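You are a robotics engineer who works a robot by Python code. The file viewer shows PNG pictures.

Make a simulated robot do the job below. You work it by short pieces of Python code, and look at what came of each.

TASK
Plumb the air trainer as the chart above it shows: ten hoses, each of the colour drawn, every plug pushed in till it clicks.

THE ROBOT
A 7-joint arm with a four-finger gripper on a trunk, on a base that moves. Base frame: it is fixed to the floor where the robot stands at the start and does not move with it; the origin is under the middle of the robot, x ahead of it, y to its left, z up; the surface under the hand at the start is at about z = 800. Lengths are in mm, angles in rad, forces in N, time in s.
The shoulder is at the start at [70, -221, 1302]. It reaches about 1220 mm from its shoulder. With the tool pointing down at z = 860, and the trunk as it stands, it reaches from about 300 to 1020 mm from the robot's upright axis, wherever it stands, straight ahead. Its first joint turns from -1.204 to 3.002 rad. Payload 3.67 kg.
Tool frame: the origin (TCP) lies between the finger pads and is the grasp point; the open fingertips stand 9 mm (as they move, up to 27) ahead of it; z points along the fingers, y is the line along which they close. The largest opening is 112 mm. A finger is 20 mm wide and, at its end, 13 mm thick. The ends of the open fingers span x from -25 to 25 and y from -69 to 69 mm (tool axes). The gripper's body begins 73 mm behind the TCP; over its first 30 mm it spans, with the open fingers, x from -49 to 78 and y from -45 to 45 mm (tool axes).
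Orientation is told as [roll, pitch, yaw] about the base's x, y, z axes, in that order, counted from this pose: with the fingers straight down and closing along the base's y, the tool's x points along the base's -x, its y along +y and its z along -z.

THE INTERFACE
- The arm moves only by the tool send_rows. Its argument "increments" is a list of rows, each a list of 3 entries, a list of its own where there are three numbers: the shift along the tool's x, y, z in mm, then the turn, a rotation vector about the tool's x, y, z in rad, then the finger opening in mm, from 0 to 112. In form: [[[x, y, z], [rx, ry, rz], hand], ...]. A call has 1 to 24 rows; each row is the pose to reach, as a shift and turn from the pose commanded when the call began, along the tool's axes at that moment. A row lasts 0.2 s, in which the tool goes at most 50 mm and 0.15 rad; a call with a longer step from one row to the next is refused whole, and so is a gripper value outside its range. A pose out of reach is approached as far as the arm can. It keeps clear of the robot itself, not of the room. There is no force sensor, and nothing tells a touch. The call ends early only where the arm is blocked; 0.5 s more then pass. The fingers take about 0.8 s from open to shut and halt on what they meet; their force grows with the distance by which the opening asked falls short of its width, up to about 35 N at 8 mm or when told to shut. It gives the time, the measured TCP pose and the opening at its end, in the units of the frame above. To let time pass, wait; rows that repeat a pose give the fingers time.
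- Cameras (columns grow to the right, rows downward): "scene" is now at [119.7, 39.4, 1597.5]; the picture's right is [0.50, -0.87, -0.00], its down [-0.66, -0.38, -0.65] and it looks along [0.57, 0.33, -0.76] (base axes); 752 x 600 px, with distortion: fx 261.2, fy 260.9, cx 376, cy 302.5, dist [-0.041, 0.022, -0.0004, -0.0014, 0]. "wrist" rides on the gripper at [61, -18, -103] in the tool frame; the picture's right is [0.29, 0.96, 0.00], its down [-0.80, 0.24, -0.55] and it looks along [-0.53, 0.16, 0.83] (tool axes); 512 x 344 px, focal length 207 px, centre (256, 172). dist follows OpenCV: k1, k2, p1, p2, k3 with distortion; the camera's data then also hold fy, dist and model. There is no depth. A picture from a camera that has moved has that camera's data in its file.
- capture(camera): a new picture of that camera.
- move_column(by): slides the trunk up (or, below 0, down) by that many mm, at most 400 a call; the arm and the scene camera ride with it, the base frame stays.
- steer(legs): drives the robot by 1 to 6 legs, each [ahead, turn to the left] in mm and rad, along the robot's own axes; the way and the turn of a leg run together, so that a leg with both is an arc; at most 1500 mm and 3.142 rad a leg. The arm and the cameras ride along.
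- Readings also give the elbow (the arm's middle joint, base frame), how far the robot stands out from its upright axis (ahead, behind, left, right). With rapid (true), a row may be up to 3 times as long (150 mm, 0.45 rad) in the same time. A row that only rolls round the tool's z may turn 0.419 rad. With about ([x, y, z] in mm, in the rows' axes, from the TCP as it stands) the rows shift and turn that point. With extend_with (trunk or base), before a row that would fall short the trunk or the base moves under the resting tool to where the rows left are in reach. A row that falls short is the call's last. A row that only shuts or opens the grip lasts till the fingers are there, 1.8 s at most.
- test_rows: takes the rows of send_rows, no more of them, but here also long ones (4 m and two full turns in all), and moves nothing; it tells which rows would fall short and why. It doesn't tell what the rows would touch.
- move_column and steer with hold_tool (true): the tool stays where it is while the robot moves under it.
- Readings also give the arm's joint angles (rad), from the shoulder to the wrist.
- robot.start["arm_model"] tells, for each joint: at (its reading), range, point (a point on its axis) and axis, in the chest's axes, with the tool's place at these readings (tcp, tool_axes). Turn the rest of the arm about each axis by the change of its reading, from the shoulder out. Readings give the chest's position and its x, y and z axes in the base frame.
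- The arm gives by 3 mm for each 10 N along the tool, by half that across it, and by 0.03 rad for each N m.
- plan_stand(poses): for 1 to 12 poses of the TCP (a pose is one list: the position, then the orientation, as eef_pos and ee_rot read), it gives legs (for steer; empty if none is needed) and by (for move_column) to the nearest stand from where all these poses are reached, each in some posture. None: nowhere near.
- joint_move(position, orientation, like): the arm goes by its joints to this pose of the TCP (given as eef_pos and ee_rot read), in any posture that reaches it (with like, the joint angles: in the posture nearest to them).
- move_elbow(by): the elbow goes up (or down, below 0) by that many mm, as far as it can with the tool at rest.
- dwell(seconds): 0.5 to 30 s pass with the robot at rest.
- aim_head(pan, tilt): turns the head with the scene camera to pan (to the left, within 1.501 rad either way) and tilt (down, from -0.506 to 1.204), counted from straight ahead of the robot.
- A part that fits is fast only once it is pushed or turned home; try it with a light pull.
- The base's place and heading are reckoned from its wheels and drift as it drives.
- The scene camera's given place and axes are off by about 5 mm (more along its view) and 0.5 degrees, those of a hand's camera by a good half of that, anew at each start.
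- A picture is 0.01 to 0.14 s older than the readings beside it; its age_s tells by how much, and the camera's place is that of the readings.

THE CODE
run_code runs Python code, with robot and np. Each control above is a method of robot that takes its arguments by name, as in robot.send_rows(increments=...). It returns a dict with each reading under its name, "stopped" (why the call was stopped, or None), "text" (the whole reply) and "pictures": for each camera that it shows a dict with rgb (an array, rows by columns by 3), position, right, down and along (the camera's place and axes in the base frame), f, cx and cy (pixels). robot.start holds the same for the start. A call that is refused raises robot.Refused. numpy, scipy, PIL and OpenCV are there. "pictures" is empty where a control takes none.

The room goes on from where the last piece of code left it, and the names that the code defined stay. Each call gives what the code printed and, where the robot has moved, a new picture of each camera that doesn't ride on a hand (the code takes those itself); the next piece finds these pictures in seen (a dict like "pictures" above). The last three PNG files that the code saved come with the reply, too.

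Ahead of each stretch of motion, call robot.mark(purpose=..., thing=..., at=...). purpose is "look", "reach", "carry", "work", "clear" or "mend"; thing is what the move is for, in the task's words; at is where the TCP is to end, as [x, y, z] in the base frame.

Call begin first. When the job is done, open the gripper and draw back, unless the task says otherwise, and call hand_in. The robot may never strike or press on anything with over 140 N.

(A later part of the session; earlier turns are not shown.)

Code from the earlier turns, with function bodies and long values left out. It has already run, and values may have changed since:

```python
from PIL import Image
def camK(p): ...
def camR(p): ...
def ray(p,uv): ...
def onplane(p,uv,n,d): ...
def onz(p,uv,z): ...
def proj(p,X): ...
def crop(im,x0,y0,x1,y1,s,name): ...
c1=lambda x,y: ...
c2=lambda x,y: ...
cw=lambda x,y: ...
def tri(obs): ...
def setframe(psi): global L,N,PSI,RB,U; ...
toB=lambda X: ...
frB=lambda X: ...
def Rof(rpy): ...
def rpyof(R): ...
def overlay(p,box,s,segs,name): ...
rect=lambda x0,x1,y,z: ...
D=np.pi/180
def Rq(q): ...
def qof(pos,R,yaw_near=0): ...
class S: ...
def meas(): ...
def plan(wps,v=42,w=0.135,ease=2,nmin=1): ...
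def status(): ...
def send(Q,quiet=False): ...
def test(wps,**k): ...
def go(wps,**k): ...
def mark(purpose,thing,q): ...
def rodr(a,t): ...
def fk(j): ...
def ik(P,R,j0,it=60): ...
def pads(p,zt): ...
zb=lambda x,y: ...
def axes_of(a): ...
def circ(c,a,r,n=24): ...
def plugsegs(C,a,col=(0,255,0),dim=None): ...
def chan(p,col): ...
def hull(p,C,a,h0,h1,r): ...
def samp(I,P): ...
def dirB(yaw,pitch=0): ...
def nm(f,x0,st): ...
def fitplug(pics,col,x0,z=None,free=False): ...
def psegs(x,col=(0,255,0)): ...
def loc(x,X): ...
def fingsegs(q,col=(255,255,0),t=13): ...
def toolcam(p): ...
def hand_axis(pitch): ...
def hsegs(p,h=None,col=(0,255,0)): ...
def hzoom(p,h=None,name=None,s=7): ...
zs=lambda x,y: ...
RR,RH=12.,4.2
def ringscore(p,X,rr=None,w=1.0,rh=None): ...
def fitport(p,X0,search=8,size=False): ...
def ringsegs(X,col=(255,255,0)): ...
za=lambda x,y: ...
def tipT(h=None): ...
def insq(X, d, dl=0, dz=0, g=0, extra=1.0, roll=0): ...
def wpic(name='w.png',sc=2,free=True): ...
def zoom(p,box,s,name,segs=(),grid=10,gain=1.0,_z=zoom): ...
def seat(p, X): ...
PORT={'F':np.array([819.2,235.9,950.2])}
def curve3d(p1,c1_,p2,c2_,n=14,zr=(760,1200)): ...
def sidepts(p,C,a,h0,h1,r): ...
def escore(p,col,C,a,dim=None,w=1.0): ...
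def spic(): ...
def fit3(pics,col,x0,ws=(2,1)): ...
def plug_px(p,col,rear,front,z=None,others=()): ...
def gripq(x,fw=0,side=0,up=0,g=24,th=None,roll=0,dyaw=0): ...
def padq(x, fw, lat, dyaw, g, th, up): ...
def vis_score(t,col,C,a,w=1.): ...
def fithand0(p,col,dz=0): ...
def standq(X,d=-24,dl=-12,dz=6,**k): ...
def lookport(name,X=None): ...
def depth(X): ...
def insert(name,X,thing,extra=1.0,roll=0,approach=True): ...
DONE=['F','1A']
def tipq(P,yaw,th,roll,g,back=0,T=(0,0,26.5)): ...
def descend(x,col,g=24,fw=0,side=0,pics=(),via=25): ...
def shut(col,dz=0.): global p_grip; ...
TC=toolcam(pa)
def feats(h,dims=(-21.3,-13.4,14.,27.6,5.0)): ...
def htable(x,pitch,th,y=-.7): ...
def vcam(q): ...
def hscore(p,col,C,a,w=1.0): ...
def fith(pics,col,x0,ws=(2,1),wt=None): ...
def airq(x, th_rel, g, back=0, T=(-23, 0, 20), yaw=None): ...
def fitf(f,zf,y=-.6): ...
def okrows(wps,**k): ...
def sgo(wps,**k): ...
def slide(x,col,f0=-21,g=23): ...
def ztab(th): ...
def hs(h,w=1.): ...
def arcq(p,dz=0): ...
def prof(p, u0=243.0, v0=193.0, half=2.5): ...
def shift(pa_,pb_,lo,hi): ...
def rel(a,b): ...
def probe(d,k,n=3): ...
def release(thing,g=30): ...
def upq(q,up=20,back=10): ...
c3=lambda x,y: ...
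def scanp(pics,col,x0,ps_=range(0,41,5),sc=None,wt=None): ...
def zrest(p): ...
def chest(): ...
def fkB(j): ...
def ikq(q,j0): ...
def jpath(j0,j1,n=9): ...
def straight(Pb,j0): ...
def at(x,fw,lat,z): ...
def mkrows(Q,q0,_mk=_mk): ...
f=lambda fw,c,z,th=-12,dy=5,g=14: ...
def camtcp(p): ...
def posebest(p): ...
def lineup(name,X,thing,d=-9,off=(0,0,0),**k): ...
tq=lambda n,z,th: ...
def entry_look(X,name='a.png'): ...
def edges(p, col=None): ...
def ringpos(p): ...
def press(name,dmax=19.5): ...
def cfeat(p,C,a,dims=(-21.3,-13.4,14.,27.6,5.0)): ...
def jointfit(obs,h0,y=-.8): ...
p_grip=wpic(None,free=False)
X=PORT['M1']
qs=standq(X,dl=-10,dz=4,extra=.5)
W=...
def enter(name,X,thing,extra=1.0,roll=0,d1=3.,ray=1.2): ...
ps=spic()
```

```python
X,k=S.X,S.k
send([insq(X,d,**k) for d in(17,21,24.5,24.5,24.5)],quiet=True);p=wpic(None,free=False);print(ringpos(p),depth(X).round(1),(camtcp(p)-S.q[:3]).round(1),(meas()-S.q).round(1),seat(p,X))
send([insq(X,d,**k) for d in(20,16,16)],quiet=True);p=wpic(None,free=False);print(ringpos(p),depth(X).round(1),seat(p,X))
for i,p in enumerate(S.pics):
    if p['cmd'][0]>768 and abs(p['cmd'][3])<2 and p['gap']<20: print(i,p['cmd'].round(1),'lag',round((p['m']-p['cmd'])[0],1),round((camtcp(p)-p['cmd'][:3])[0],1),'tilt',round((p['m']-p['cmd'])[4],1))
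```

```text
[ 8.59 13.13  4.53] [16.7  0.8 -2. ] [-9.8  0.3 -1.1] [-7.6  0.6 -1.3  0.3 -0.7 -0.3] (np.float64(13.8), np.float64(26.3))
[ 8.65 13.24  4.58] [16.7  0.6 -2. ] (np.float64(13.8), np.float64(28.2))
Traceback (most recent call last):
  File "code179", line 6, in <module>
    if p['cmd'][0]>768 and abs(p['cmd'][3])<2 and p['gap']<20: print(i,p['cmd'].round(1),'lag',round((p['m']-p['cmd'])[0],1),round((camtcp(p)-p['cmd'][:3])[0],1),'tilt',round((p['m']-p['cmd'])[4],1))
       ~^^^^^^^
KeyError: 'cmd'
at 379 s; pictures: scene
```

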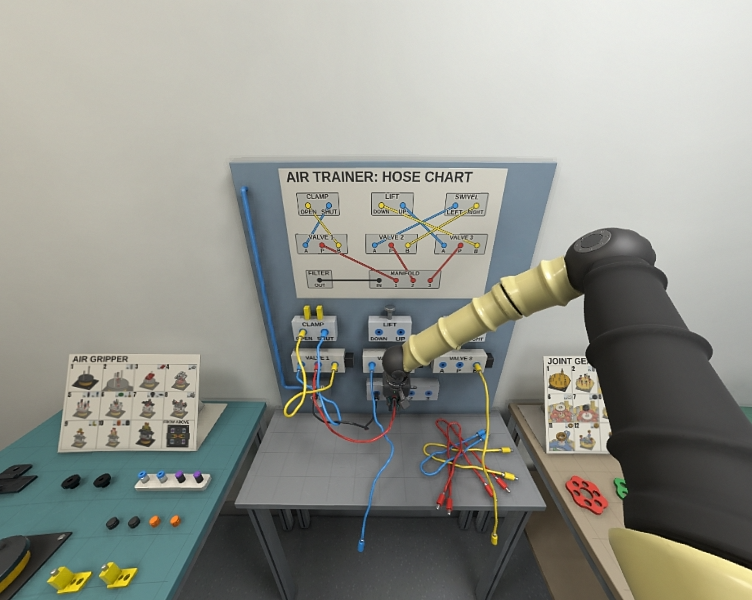

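```python
hM1=S.hand.copy()
def predgap(h,s0=0.,roll=0):
    a=hand_axis(h[3]);u0=proj(TC,h[:3]+a*14);d=proj(TC,h[:3]+a*28)-u0;d/=np.linalg.norm(d)
    return ((proj(TC,circ(h[:3]+a*(14+s0),a,RR,144))-u0)@d).max()-((proj(TC,circ(h[:3]+a*13.6,a,7.8,144))-u0)@d).max()
print(RR,'pred M1',[round(predgap(hM1,s),2) for s in(0,1,2)])
for h in([-24,-.6,24.3,7],[-13.1,-.6,24.8,17.3],[-23.2,-.6,20.3,10.3],[-21,-.6,18.5,17]): print(h,[round(predgap(np.array(h),s),2) for s in(0,1,2)])
for i,p in enumerate(S.pics):
    q_=p['q']
    if q_[0]>772 and abs(q_[3])<2 and p['gap']<20:
        S.hand=np.array([-24,-.6,24.3,7.]) if q_[4]<9.5 else np.array([-23.3,-.6,21.5,q_[4]-1])
        if abs(q_[1]+299)<3 and q_[4]>15: S.hand=np.array([-13.1,-.6,24.8,17.3])
        try: g=ringpos(p)
        except Exception as e: g=None
        print(i,q_.round(1),'cmd',p['cmd'][0].round(1) if 'cmd' in p else '',g)
S.hand=hM1
```

```text
12.0 pred M1 [np.float64(5.01), np.float64(5.76), np.float64(6.49)]
[-24, -0.6, 24.3, 7] [np.float64(4.49), np.float64(5.41), np.float64(6.33)]
[-13.1, -0.6, 24.8, 17.3] [np.float64(4.91), np.float64(5.72), np.float64(6.52)]
[-23.2, -0.6, 20.3, 10.3] [np.float64(4.81), np.float64(5.68), np.float64(6.55)]
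[-21, -0.6, 18.5, 17] [np.float64(5.15), np.float64(5.9), np.float64(6.65)]
14 [775.5 235.9 970.8   0.4   6.7  -0.2] cmd 779.7 [ 7.78 14.58  6.8 ]
15 [777.  236.3 971.    0.3   6.7  -0.3] cmd 782.7 [ 7.81 13.05  5.25]
16 [777.  236.3 970.3   0.5   7.1  -0.3] cmd 784.9 [ 7.83 13.16  5.32]
17 [777.  236.4 970.4   0.4   7.1  -0.3] cmd 774.4 [ 7.84 13.16  5.32]
27 [ 778.1  270.2 1095.8    0.4    7.4   -0.1] cmd 783.7 [ 5.86 11.11  5.25]
28 [ 777.4  270.8 1095.5    0.4    7.8   -0.2] cmd 774.1 [ 5.85 11.31  5.46]
38 [775.1  25.7 966.1   0.6  14.1  -0.2] cmd 781.8 [ 8.68 14.02  5.33]
39 [774.8  25.4 966.6   0.3  14.3  -0.1] cmd 770.9 [ 8.52 14.87  6.34]
47 [ 778.9  183.2 1214.9    0.4   11.8   -0.2] cmd 782.6 [ 8.06 13.83  5.78]
48 [ 778.   182.8 1214.1    0.4   12.4   -0.1] cmd 774.6 [ 8.21 14.12  5.91]
56 [ 779.1   40.9 1095.1    0.7    9.5   -0.1] cmd 784.1 [ 5.38 10.23  4.85]
57 [ 778.8   40.2 1094.2    0.3    9.8    0. ] cmd 775.5 [ 5.45 10.92  5.47]
67 [ 775.3  225.  1096.4    0.1    9.7  -22.3] cmd 783.6 [3.57 9.13 5.56]
68 [ 773.5  224.  1096.1    0.1   10.6  -22.1] cmd 771.1 [ 3.42 10.13  6.7 ]
69 [ 772.1  224.9 1095.4    0.    10.7  -22.2] cmd 768.9 [ 3.95 11.1   7.15]
74 [ 775.9  225.5 1095.4    0.2    9.8  -22.2] cmd 780.2 [3.6  9.15 5.55]
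75 [ 775.5  225.1 1095.5    0.3    9.3  -22.3] cmd 782.7 [4.63 9.55 4.92]
76 [ 775.   226.  1094.6    0.1   10.5  -22.1] cmd 772.8 [3.41 9.24 5.83]
77 [ 774.8  224.4 1095.5    0.3   10.5  -22.1] cmd 771.3 [3.43 9.71 6.28]
78 [ 774.5  224.5 1095.6    0.3   10.4  -22.1] cmd 773.8 [3.41 9.7  6.29]
79 [ 775.   224.1 1096.     0.3   10.1  -22.2] cmd 775.3 [3.44 9.61 6.17]
80 [ 772.2  224.4 1096.     0.3   10.5  -22. ] cmd 769.8 [ 4.02 11.1   7.08]
82 [ 775.7  225.3 1096.4    0.2    9.5  -22.2] cmd 781.7 [4.62 9.69 5.07]
83 [ 775.7  224.9 1097.3    0.4    9.3  -22.2] cmd 784.2 [4.68 9.67 4.99]
84 [ 775.8  225.  1096.3    0.2    8.9  -22.3] cmd 786.2 [4.57 9.55 4.98]
85 [ 776.1  225.  1096.4    0.3    8.9  -22.3] cmd 788.2 [4.59 9.54 4.95]
86 [ 776.4  224.9 1095.3    0.3   10.4  -22. ] cmd 773.3 [3.71 9.36 5.65]
87 [ 775.7  224.2 1094.9    0.5   10.6  -22.1] cmd 772.1 [3.73 9.64 5.92]
88 [ 775.   224.3 1095.4    0.3   10.3  -22.2] cmd 770.9 [3.53 9.62 6.09]
89 [ 774.9  225.3 1094.9    0.3   10.4  -22.2] cmd 769.7 [ 3.72 10.06  6.34]
90 [ 775.6  224.5 1095.5    0.3    9.9  -22.1] cmd 776.2 [3.65 9.24 5.58]
92 [ 776.1  224.9 1094.5    0.3   10.   -22.2] cmd 776.0 [4.4  9.77 5.37]
93 [ 775.5  224.6 1094.2    0.2   10.3  -22.2] cmd 772.7 [4.41 9.86 5.45]
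94 [ 775.2  223.4 1095.2    0.2   10.3  -22.2] cmd 770.7 [ 4.33 10.46  6.13]
95 [ 775.5  225.  1095.8    0.4    9.4  -22.3] cmd 782.3 [5.18 9.92 4.74]
96 [ 775.5  225.2 1094.7    0.4   10.3  -22.1] cmd 773.3 [4.2  9.53 5.33]
110 [ 778.2  150.3 1094.     0.5    7.    29.7] cmd 784.8 [ 6.71 11.53  4.82]
111 [ 778.5  150.7 1094.4    0.4    7.8   29.8] cmd 775.9 [ 6.69 11.96  5.26]
119 [ 779.1  248.6 1219.8    0.5    6.7   -0.5] cmd 783.5 [ 8.03 12.96  4.92]
120 [ 779.2  248.6 1219.8    0.5    6.6   -0.4] cmd 786.0 [ 8.07 12.9   4.83]
121 [ 778.4  249.2 1219.2    0.6    7.3   -0.2] cmd 778.3 [ 8.03 13.13  5.1 ]
131 [ 778.6 -298.7 1094.     0.5    6.5   -0.2] cmd 787.5 [13.23 19.23  6.  ]
132 [ 776.4 -299.2 1097.4    0.5    8.2   -0.2] cmd 776.0 [12.97 17.35  4.38]
133 [ 776.4 -299.2 1097.4    0.5    8.2   -0.2] cmd 776.0 [12.98 17.35  4.37]
134 [ 781.1 -299.2 1050.5    0.5   13.9   -0.2] cmd 782.3 [2.38 9.36 6.98]
135 [ 781.3 -300.2 1059.7    0.3   14.9   -0.2] cmd 782.3 [ 5.33 11.73  6.41]
137 [ 778.5 -299.2 1096.5    0.2   17.8    0. ] cmd 779.7 [12.41 20.2   7.79]
138 [ 786.5 -298.8 1096.5    0.5   17.1   -0. ] cmd 793.9 [ 8.74 13.91  5.17]
139 [ 786.9 -299.2 1095.7    0.7   18.4    0. ] cmd 784.3 [ 8.75 14.35  5.6 ]
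140 [ 787.2 -299.4 1095.6    0.6   18.2    0.1] cmd 786.8 [ 8.86 14.56  5.7 ]
142 [775.8  16.6 964.2   0.4   9.9  29.9] cmd 777.1 [ 8.49 15.08  6.59]
145 [777.9  17.4 965.2   0.3   9.3  29.8] cmd 785.4 [ 9.81 15.12  5.3 ]
146 [777.9  16.9 965.    0.3  10.1  30. ] cmd 776.1 [ 8.87 14.35  5.48]
153 [779.  -34.  962.    0.5  16.9  -0.3] cmd 784.0 [ 8.51 13.76  5.24]
154 [780.8 -33.6 963.1   0.4  16.7  -0.3] cmd 786.5 [ 8.47 13.01  4.54]
155 [780.6 -33.8 963.    0.3  17.1  -0.3] cmd 778.8 [ 8.63 13.31  4.68]
156 [780.5 -33.8 962.9   0.5  16.4  -0.3] cmd 789.0 [ 8.43 12.88  4.45]
157 [781.1 -33.8 963.2   0.4  16.9  -0.3] cmd 780.5 [ 8.54 13.09  4.55]
at 379 s; pictures: none, as the robot has not moved
```

```python
DONE.append('M1') if isinstance(DONE,list) else DONE.add('M1')
q=np.r_[S.q,30];mark('clear','red hose plug',q+[-30,0,35,0,0,0,0]);send([np.r_[q[:6],6],q],quiet=True)
P=[spic() for _ in range(5)];ps=P[0];ps['rgb']=np.mean([p['rgb'] for p in P],0).astype(np.uint8)
zoom(ps,(410,410,530,525),11,'s.png',gain=1.15)
zoom(S.pics[128],(180,0,420,130),6,'a.png',gain=1.15);print(S.pics[128]['q'])
```

```text
[ 742.565 -305.942 1101.454    0.39     8.018   -0.08 ]
at 380 s; pictures: scene, s.png, a.png
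```

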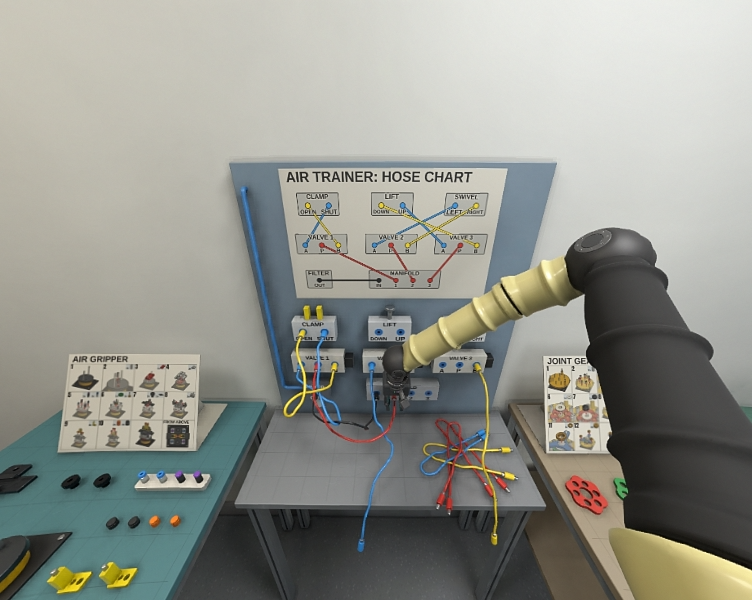

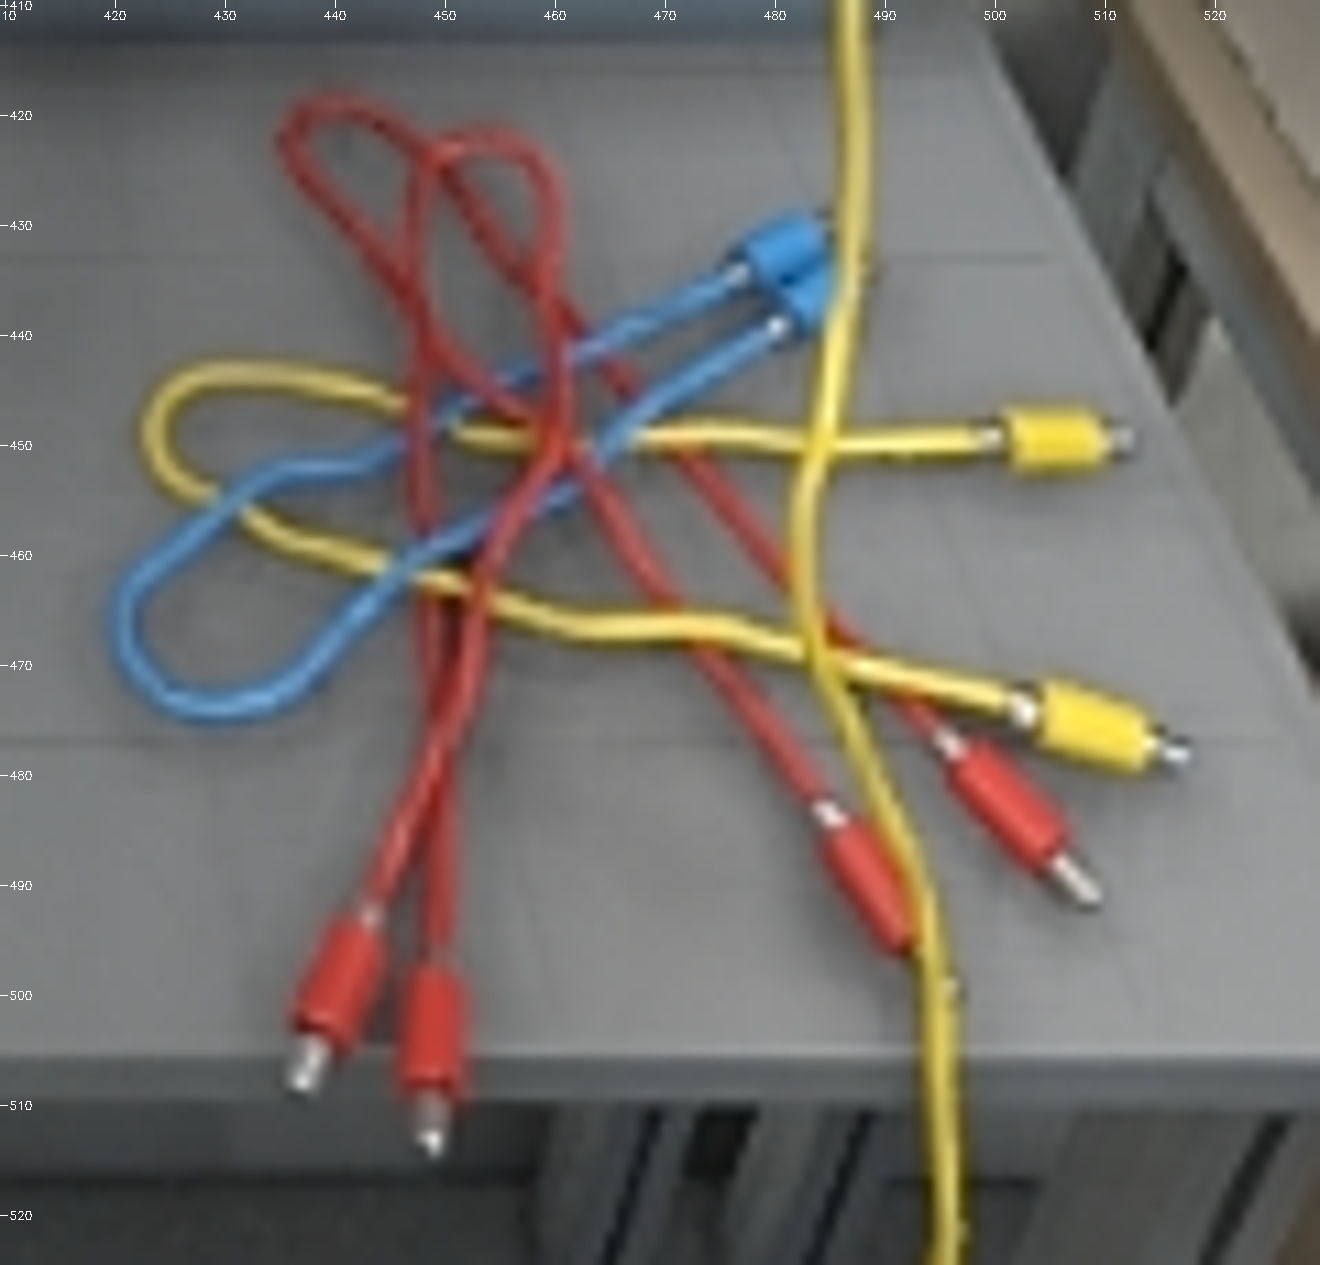

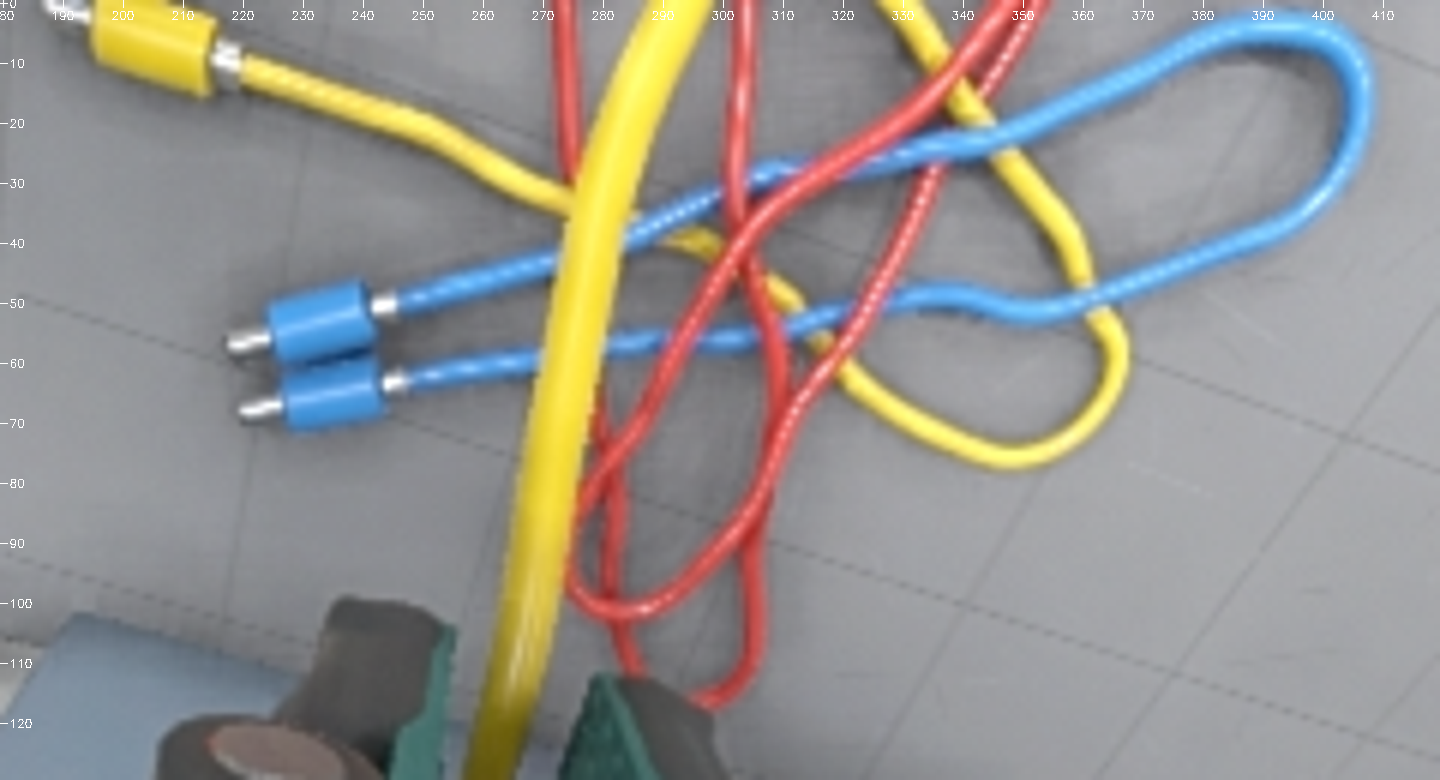

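```python
r2a=plug_px(ps,'r',(442.5,495),(438.5,502.5),z=810);r2b=plug_px(ps,'r',(449,499),(449,508),z=808)
for x in(r2a,r2b): x[3]=x[3]%360-360
qh=gripq(r2a,up=55,g=22,fw=-8);print(qh.round(1))
mark('reach','second red hose, plug',gripq(r2a))
sgo([upq(q,up=30),(715,-75,1030,-25,14,0,28),(640,-160,1040,-90,8,0,24),(600,-185,970,-160,7,0,22),qh],v=46,w=.145)
p1=wpic('w.png',sc=2)
```

```text
plug [ 559.3 -161.6  810.   146.3    0. ] score 57.5
plug [ 547.9 -184.6  808.   165.4    0. ] score 56.9
[ 589.1 -181.4  884.3 -213.7    7.     0.    22. ]
t 386.8 meas [ 589.3 -180.7  883.6 -213.8    6.8   -0.1] err [ 0.2  0.7 -0.7 -0.1 -0.2 -0.1] gap 22.2 J [2.21 0.78 0.22 2.19 1.67 0.59 1.82] elb [ 529. -464. 1496.]
at 387 s; pictures: scene, w.png
```

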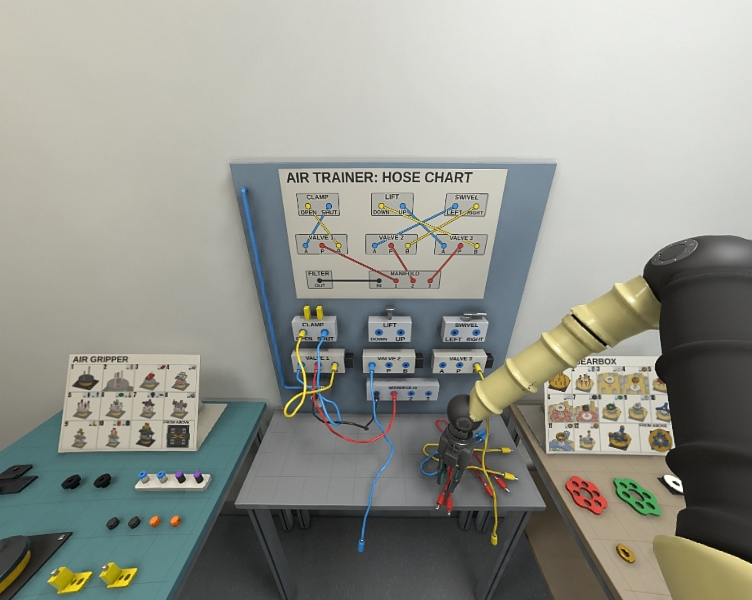

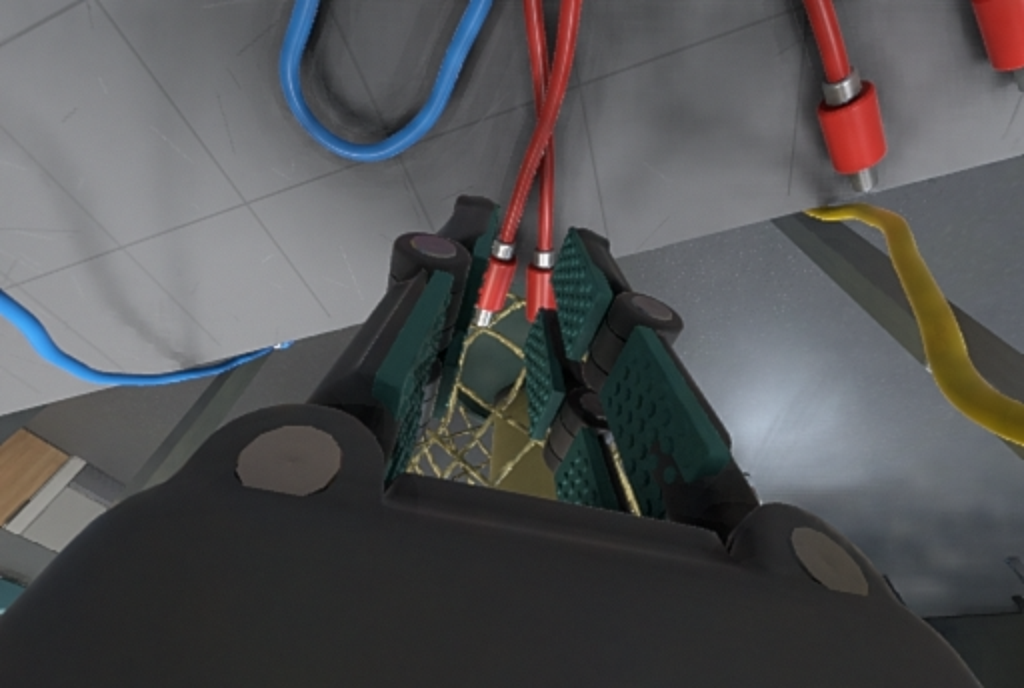

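```python
r2a=plug_px(p1,'r',cw(501,262),cw(489,308));r2b=plug_px(p1,'r',cw(541,270),cw(540,318))
for x in(r2a,r2b): x[3]=x[3]%360-360
for d in(-21,-14,0,14): print(d,loc(r2a,frB(r2b[:3])+dirB(r2b[3])*d).round(1))
print([loc(r2a,onz(p1,cw(*u),805)).round()[:2] for u in[(545,245),(547,200),(547,160),(543,100)]])
scanp([p1],'r',r2a,range(5,-21,-5))
zoom(p1,(220,50,310,190),8,'a.png',psegs(r2a)+psegs(r2b,(0,255,255))+fingsegs(gripq(r2a,g=20),(255,255,0)),gain=1.3);
```

```text
plug [ 564.6 -162.   808.   148.5    0. ] score 34.8
plug [ 553.  -182.   808.   161.3    0. ] score 31.6
-21 [-21.1  18.5   0. ]
-14 [-14.3  20.    0. ]
0 [-0.6 23.1  0. ]
14 [13.  26.2  0. ]
[array([-21.,  18.]), array([-41.,  13.]), array([-57.,   8.]), array([-76.,   0.])]
[ 564.5 -162.5  809.1 -213.6    5. ] 29.8
[ 563.6 -162.1  808.  -213.4    0. ] 31.8
[ 564.1 -162.2  809.1 -211.7   -5. ] 31.7
[ 564.5 -162.2  810.2 -211.3  -10. ] 32.2
[ 564.8 -162.3  811.2 -210.5  -15. ] 32.9
[ 565.5 -162.4  812.9 -209.4  -20. ] 33.4
at 387 s; pictures: a.png
```

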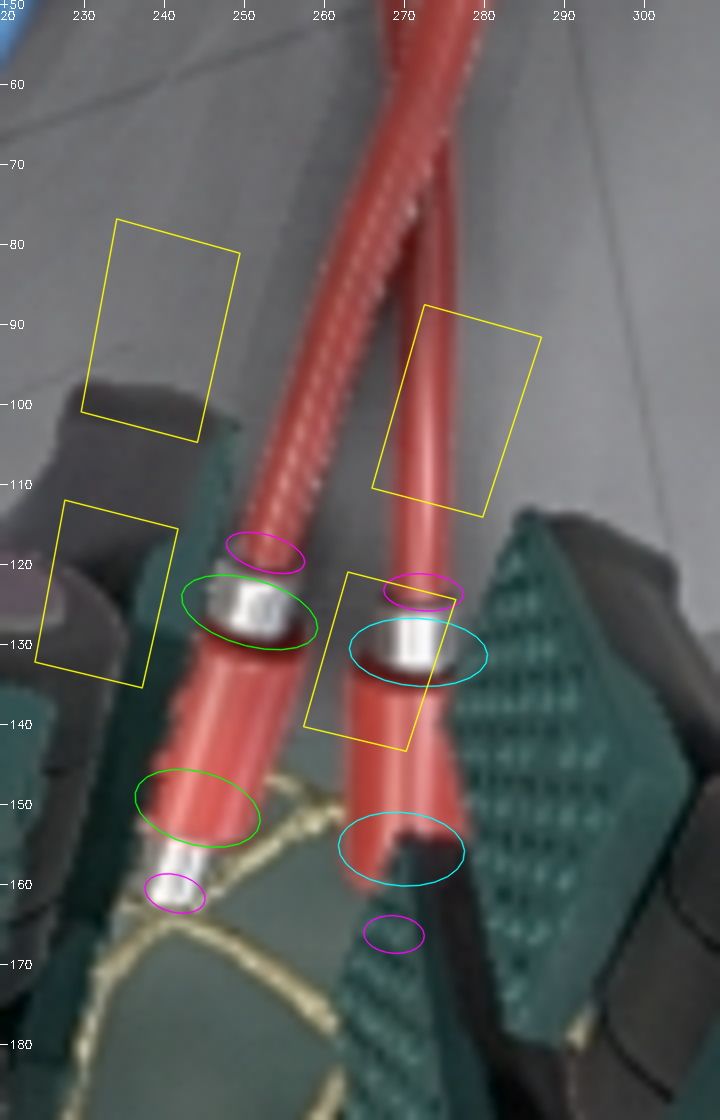

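```python
x=r2a.copy();x[:2]=(564.3,-162.2);x[3]=-212
mark('reach','second red hose, plug',gripq(x))
Q=list(plan([gripq(x,fw=55,up=32,g=17),gripq(x,fw=67,up=14,g=16)],v=30,ease=1))+[gripq(x,fw=67,up=6,g=16),gripq(x,fw=67,up=1,g=16),gripq(x,fw=66,up=.8,g=30),gripq(x,fw=65,up=.8,g=43),gripq(x,fw=64,up=.8,g=43)]
send(Q)
p2=wpic('w.png',sc=2,free=False)
r2a=fitplug([p2],'r',x[[0,1,3]]);rb=r2b.copy();rb[:2]+=[-3,-6];r2b=fitplug([p2],'r',rb[[0,1,3]])
for d in(-21,-14,0,14): print(d,loc(r2a,frB(r2b[:3])+dirB(r2b[3])*d).round(1))
```

```text
t 388.8 meas [ 532.7 -142.3  830.4 -211.9    6.8    0.2] err [-0.9  0.7  0.3  0.1 -0.2  0.2] gap 43.4 J [2.05 0.68 0.26 2.25 1.36 0.51 2.17] elb [ 572. -409. 1456.] 
plug [ 564.2 -161.1  808.  -213.     0. ] score 39.1
plug [ 550.6 -190.9  808.  -187.1    0. ] score 42.7
-21 [-23.7  23.2   0. ]
-14 [-17.4  26.3   0. ]
0 [-4.8 32.4  0. ]
14 [ 7.7 38.5  0. ]
at 389 s; pictures: scene, w.png
```

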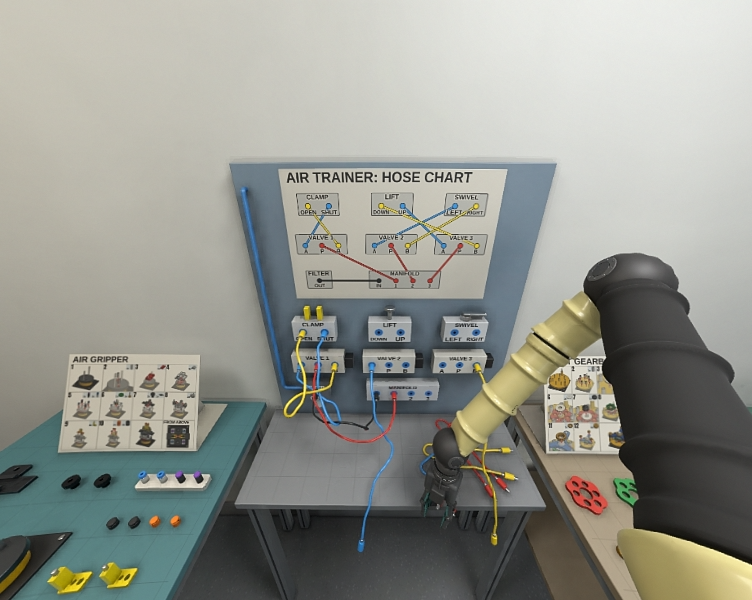

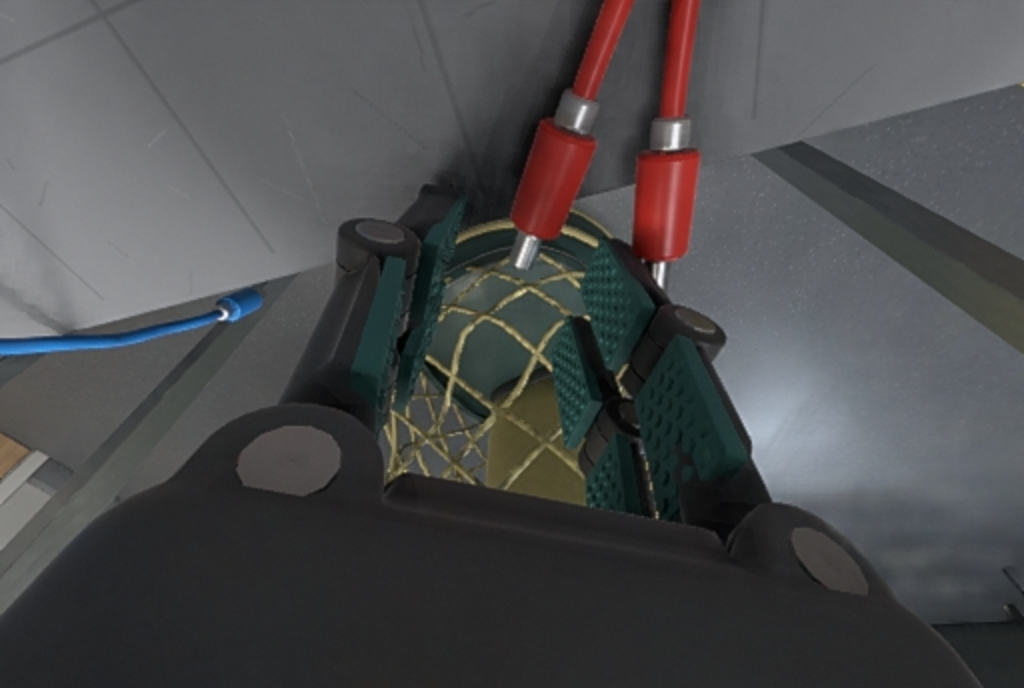

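```python
x=r2a.copy();x[3]=-212.5
send([gripq(x,fw=63,up=1,g=22),gripq(x,fw=61,up=1,g=22)]+[gripq(x,fw=f,up=1,g=22) for f in(54,44,33,22,12,5)]+[gripq(x,fw=1,up=-.3,g=22),gripq(x,fw=0,up=-.7,g=22)])
def check(x,col):
    p3=wpic('w.png',sc=2,free=False);x2=fitplug([p3],col,x[[0,1,3]])
    t=p3['R'].T@(frB(x2[:3])-p3['tcp']);print('in tool',t.round(1),'dyaw',round(x2[3]-p3['q'][3],1))
    S.open=zoom(p3,(205,125,300,225),7,None,psegs(x2),gain=1.3);Image.fromarray(S.open).save('a.png');return x2,t
x2,t=check(x,'r')
```

```text
t 391.2 meas [ 587.3 -175.9  830.4 -212.5    6.9    0.2] err [-0.4  0.2  1.8  0.  -0.1  0.2] gap 22.0 J [2.08 0.73 0.23 2.14 1.58 0.51 1.89] elb [ 560. -433. 1463.] 
plug [ 564.6 -161.9  808.  -212.5    0. ] score 43.4
in tool [-24.    0.6  25.5] dyaw -0.0
at 391 s; pictures: scene, w.png, a.png
```

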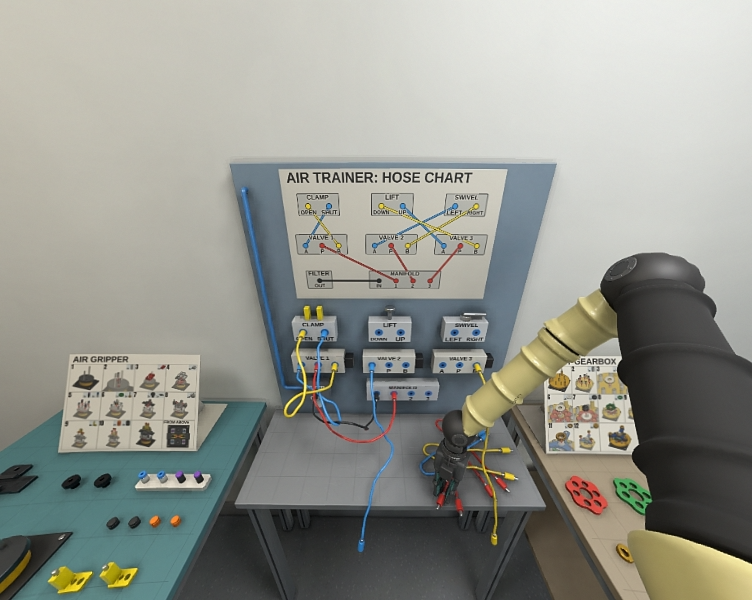

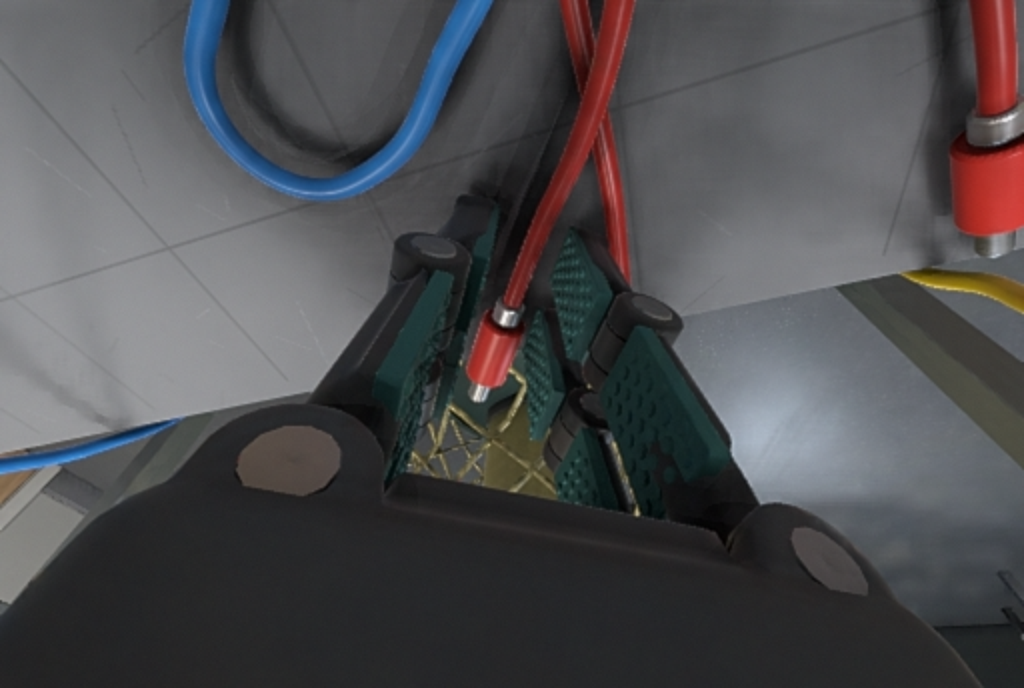

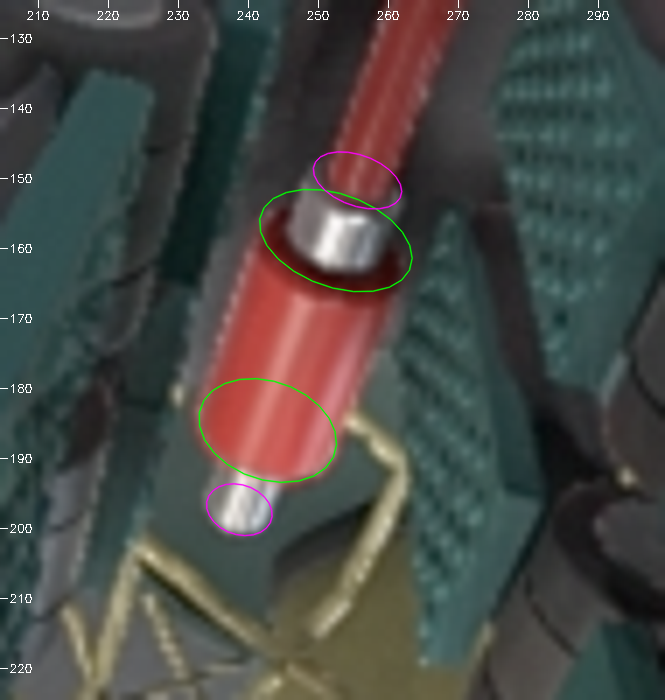

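```python
shut('r');zoom(p_grip,(220,140,280,215),11,'a.png',gain=1.4);
```

```text
t 391.8 meas [ 587.8 -176.1  828.7 -212.4    6.9    0.1] err [ 0.2 -0.1  0.1  0.1 -0.1  0.1] gap 15.9 J [2.08 0.73 0.23 2.14 1.58 0.51 1.89] elb [ 562. -430. 1460.] 
in hand [-23.9  -0.5  24.3   6.9] 41.1
at 392 s; pictures: scene, a.png
```

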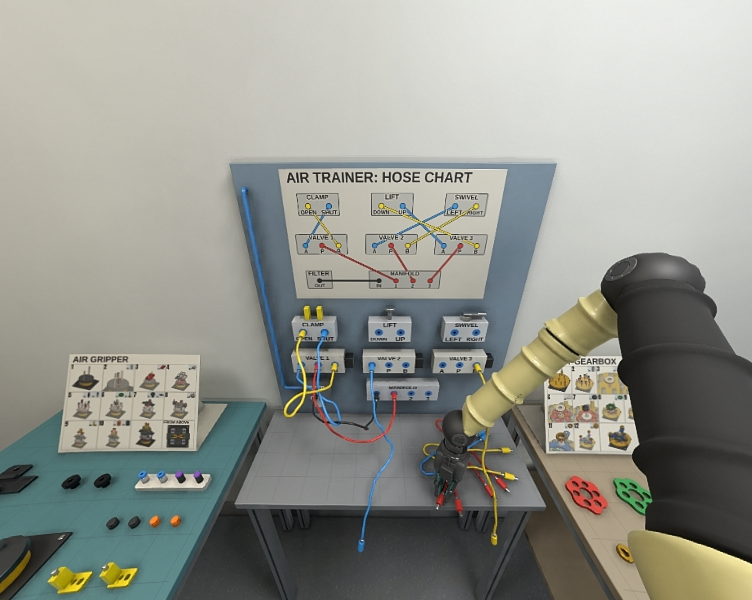

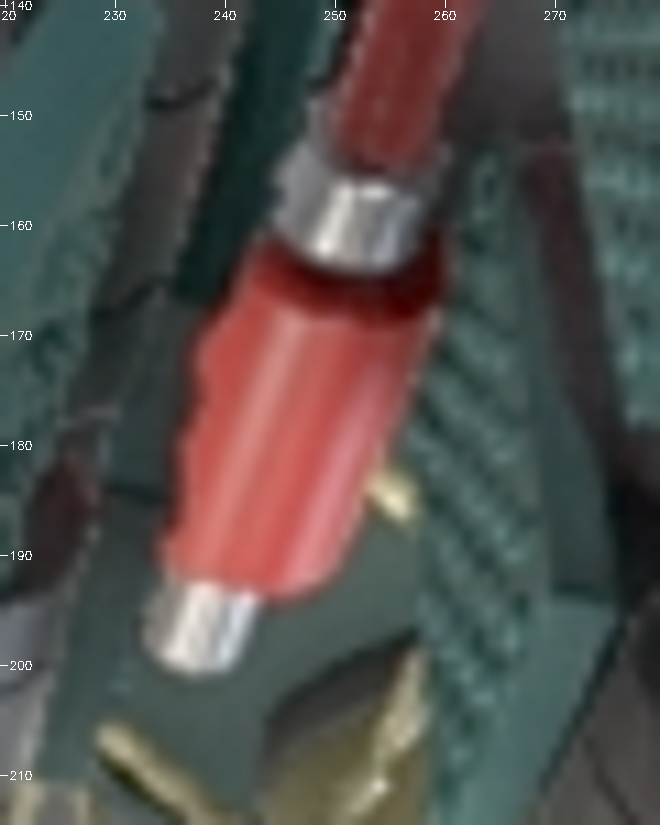

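```python
fitf([155.7,164.4,168.5,194.2,200.9],ztab(p_grip['q'][4]))
mark('carry','second red hose to valve 2 P',standq(PORT['2P']))
W=[(592,-178,870,-212,7,0,0),(625,-190,1000,-205,7,0,0),(680,-205,1125,-170,7,0,0),(722,-205,1250,-120,18,0,0)]
sgo(W,v=40)
ps=spic();zoom(ps,(370,300,540,530),5,'s.png',gain=1.15);
```

```text
hand [-23.9  -0.6  24.1   7.8] [ 0.1  0.   0.  -0.3  0.2] tip [-51.7  -0.6  27.9]
t 396.0 meas [ 722.4 -204.1 1250.7 -119.9   18.3    0.2] err [0.4 0.9 0.7 0.1 0.3 0.2] gap 15.9 J [ 2.55  0.8   0.56  1.87  2.08  1.56 -0.14] elb [ 445. -483. 1594.]
at 397 s; pictures: scene, s.png
```

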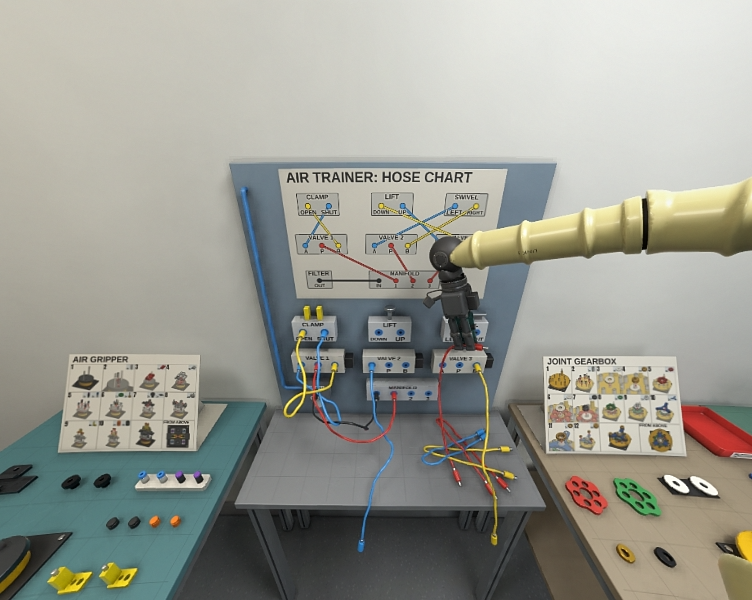

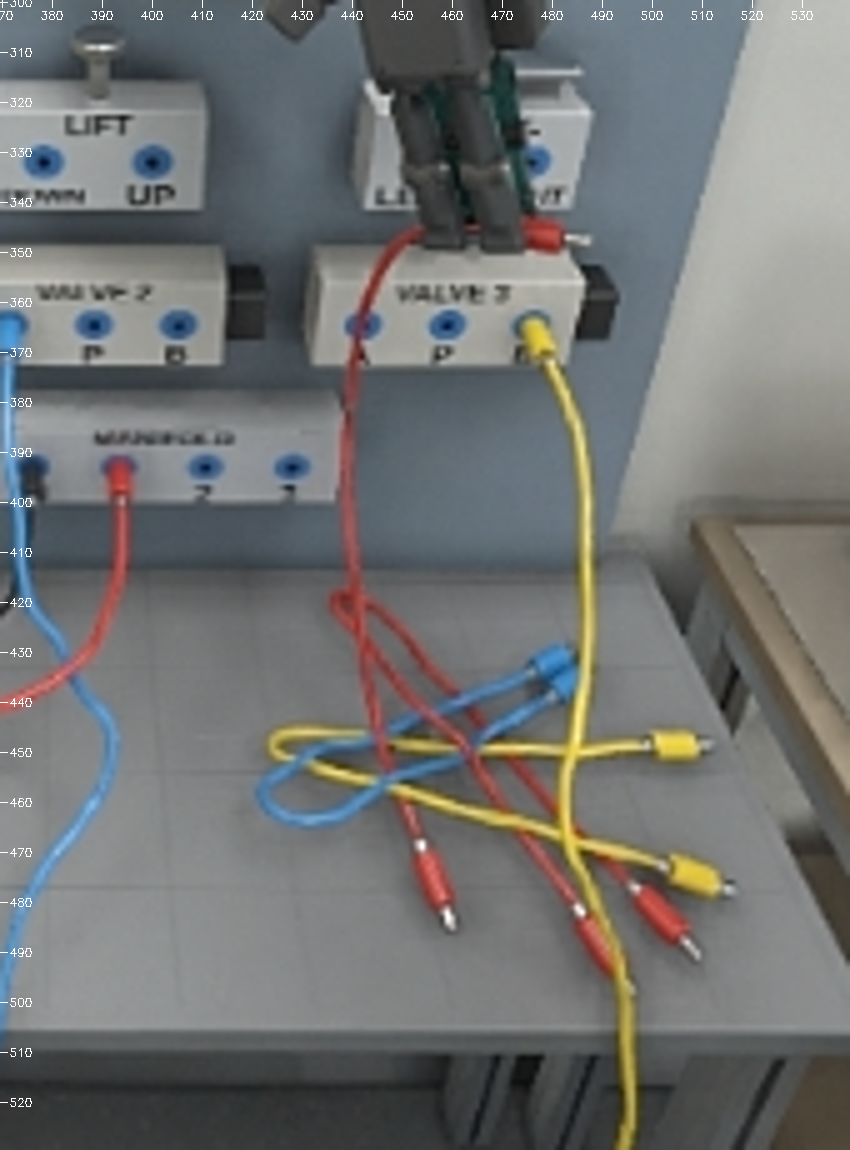

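```python
sgo([(735,-205,1340,-85,30,0,0),(735,-195,1430,-55,38,0,0)],v=32)
ps=spic();zoom(ps,(370,230,540,530),4,'s.png',gain=1.15);
```

```text
t 402.3 meas [ 736.6 -193.8 1430.1  -55.1   38.1   -0.2] err [ 1.6  1.2  0.1 -0.1  0.1 -0.2] gap 15.9 J [ 2.73  0.75  0.7   1.95  1.7   1.7  -1.14] elb [ 387. -476. 1653.]
at 403 s; pictures: scene, s.png
```

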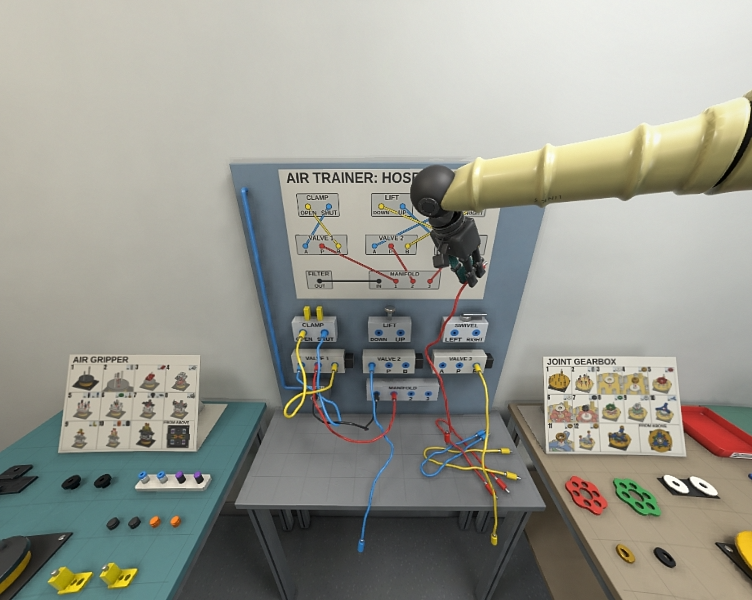

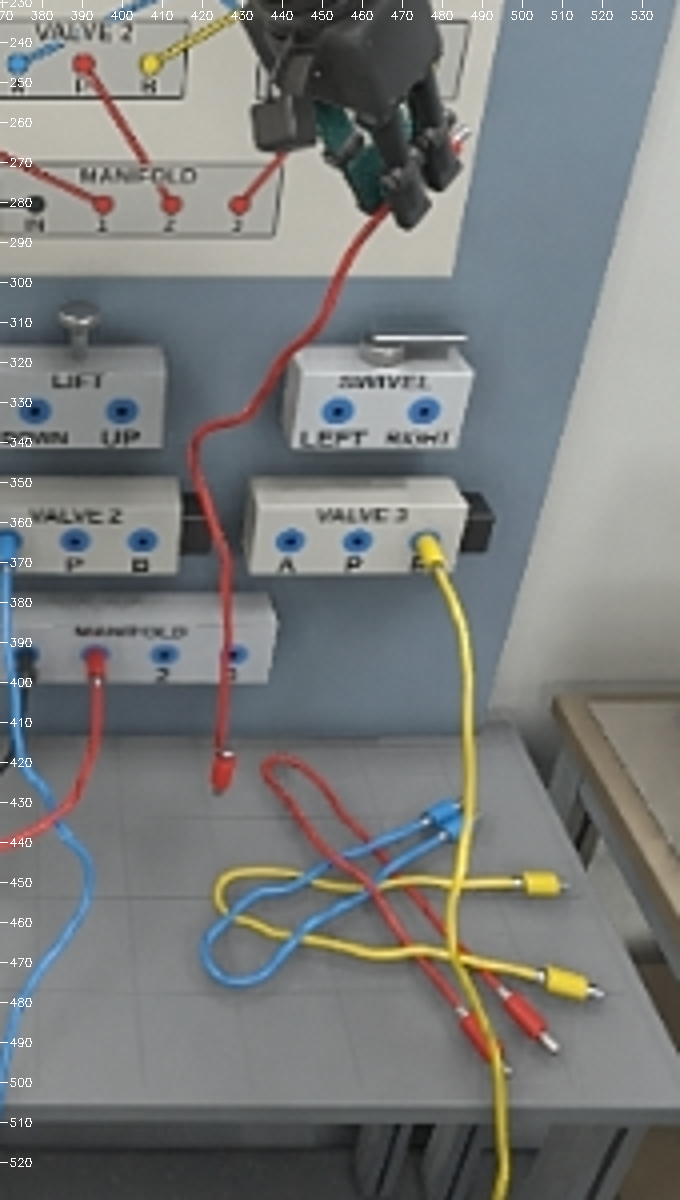

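```python
X=PORT['2P'];qs=standq(X,dl=-9,dz=4);print(qs.round(1))
W=[(650,-150,1420,-32,34,0,0),(570,-110,1375,-12,24,0,0),(555,-100,1240,0,12,0,0),(600,-80,1130,0,9,0,0),(700,-38,1104,0,qs[4],0,0),qs]
mark('carry','second red hose to valve 2 P',qs)
sgo(W,v=36)
p,X2,X3=lookport('2P');print((camtcp(p)-S.q[:3]).round(1))
```

```text
[ 741.4  -23.4 1098.7    0.3    8.8    0.     0. ]
t 408.9 meas [ 742.1  -25.1 1099.     0.1    8.9    0.1] err [ 0.7 -1.7  0.3 -0.2  0.2  0.1] gap 15.9 J [ 2.14  0.77  0.87  1.99  1.69  1.13 -1.81] elb [ 543. -441. 1492.] 
2P prior [ 820.7  -14.7 1075. ] on face [ 820.7  -13.9 1075.7] on row [ 821.7  -13.7 1075. ] score 87
hand shift [ 1.  -0.3 -1. ] 23
[-0.  -0.8  0.2]
at 410 s; pictures: scene, w.png, a.png
```

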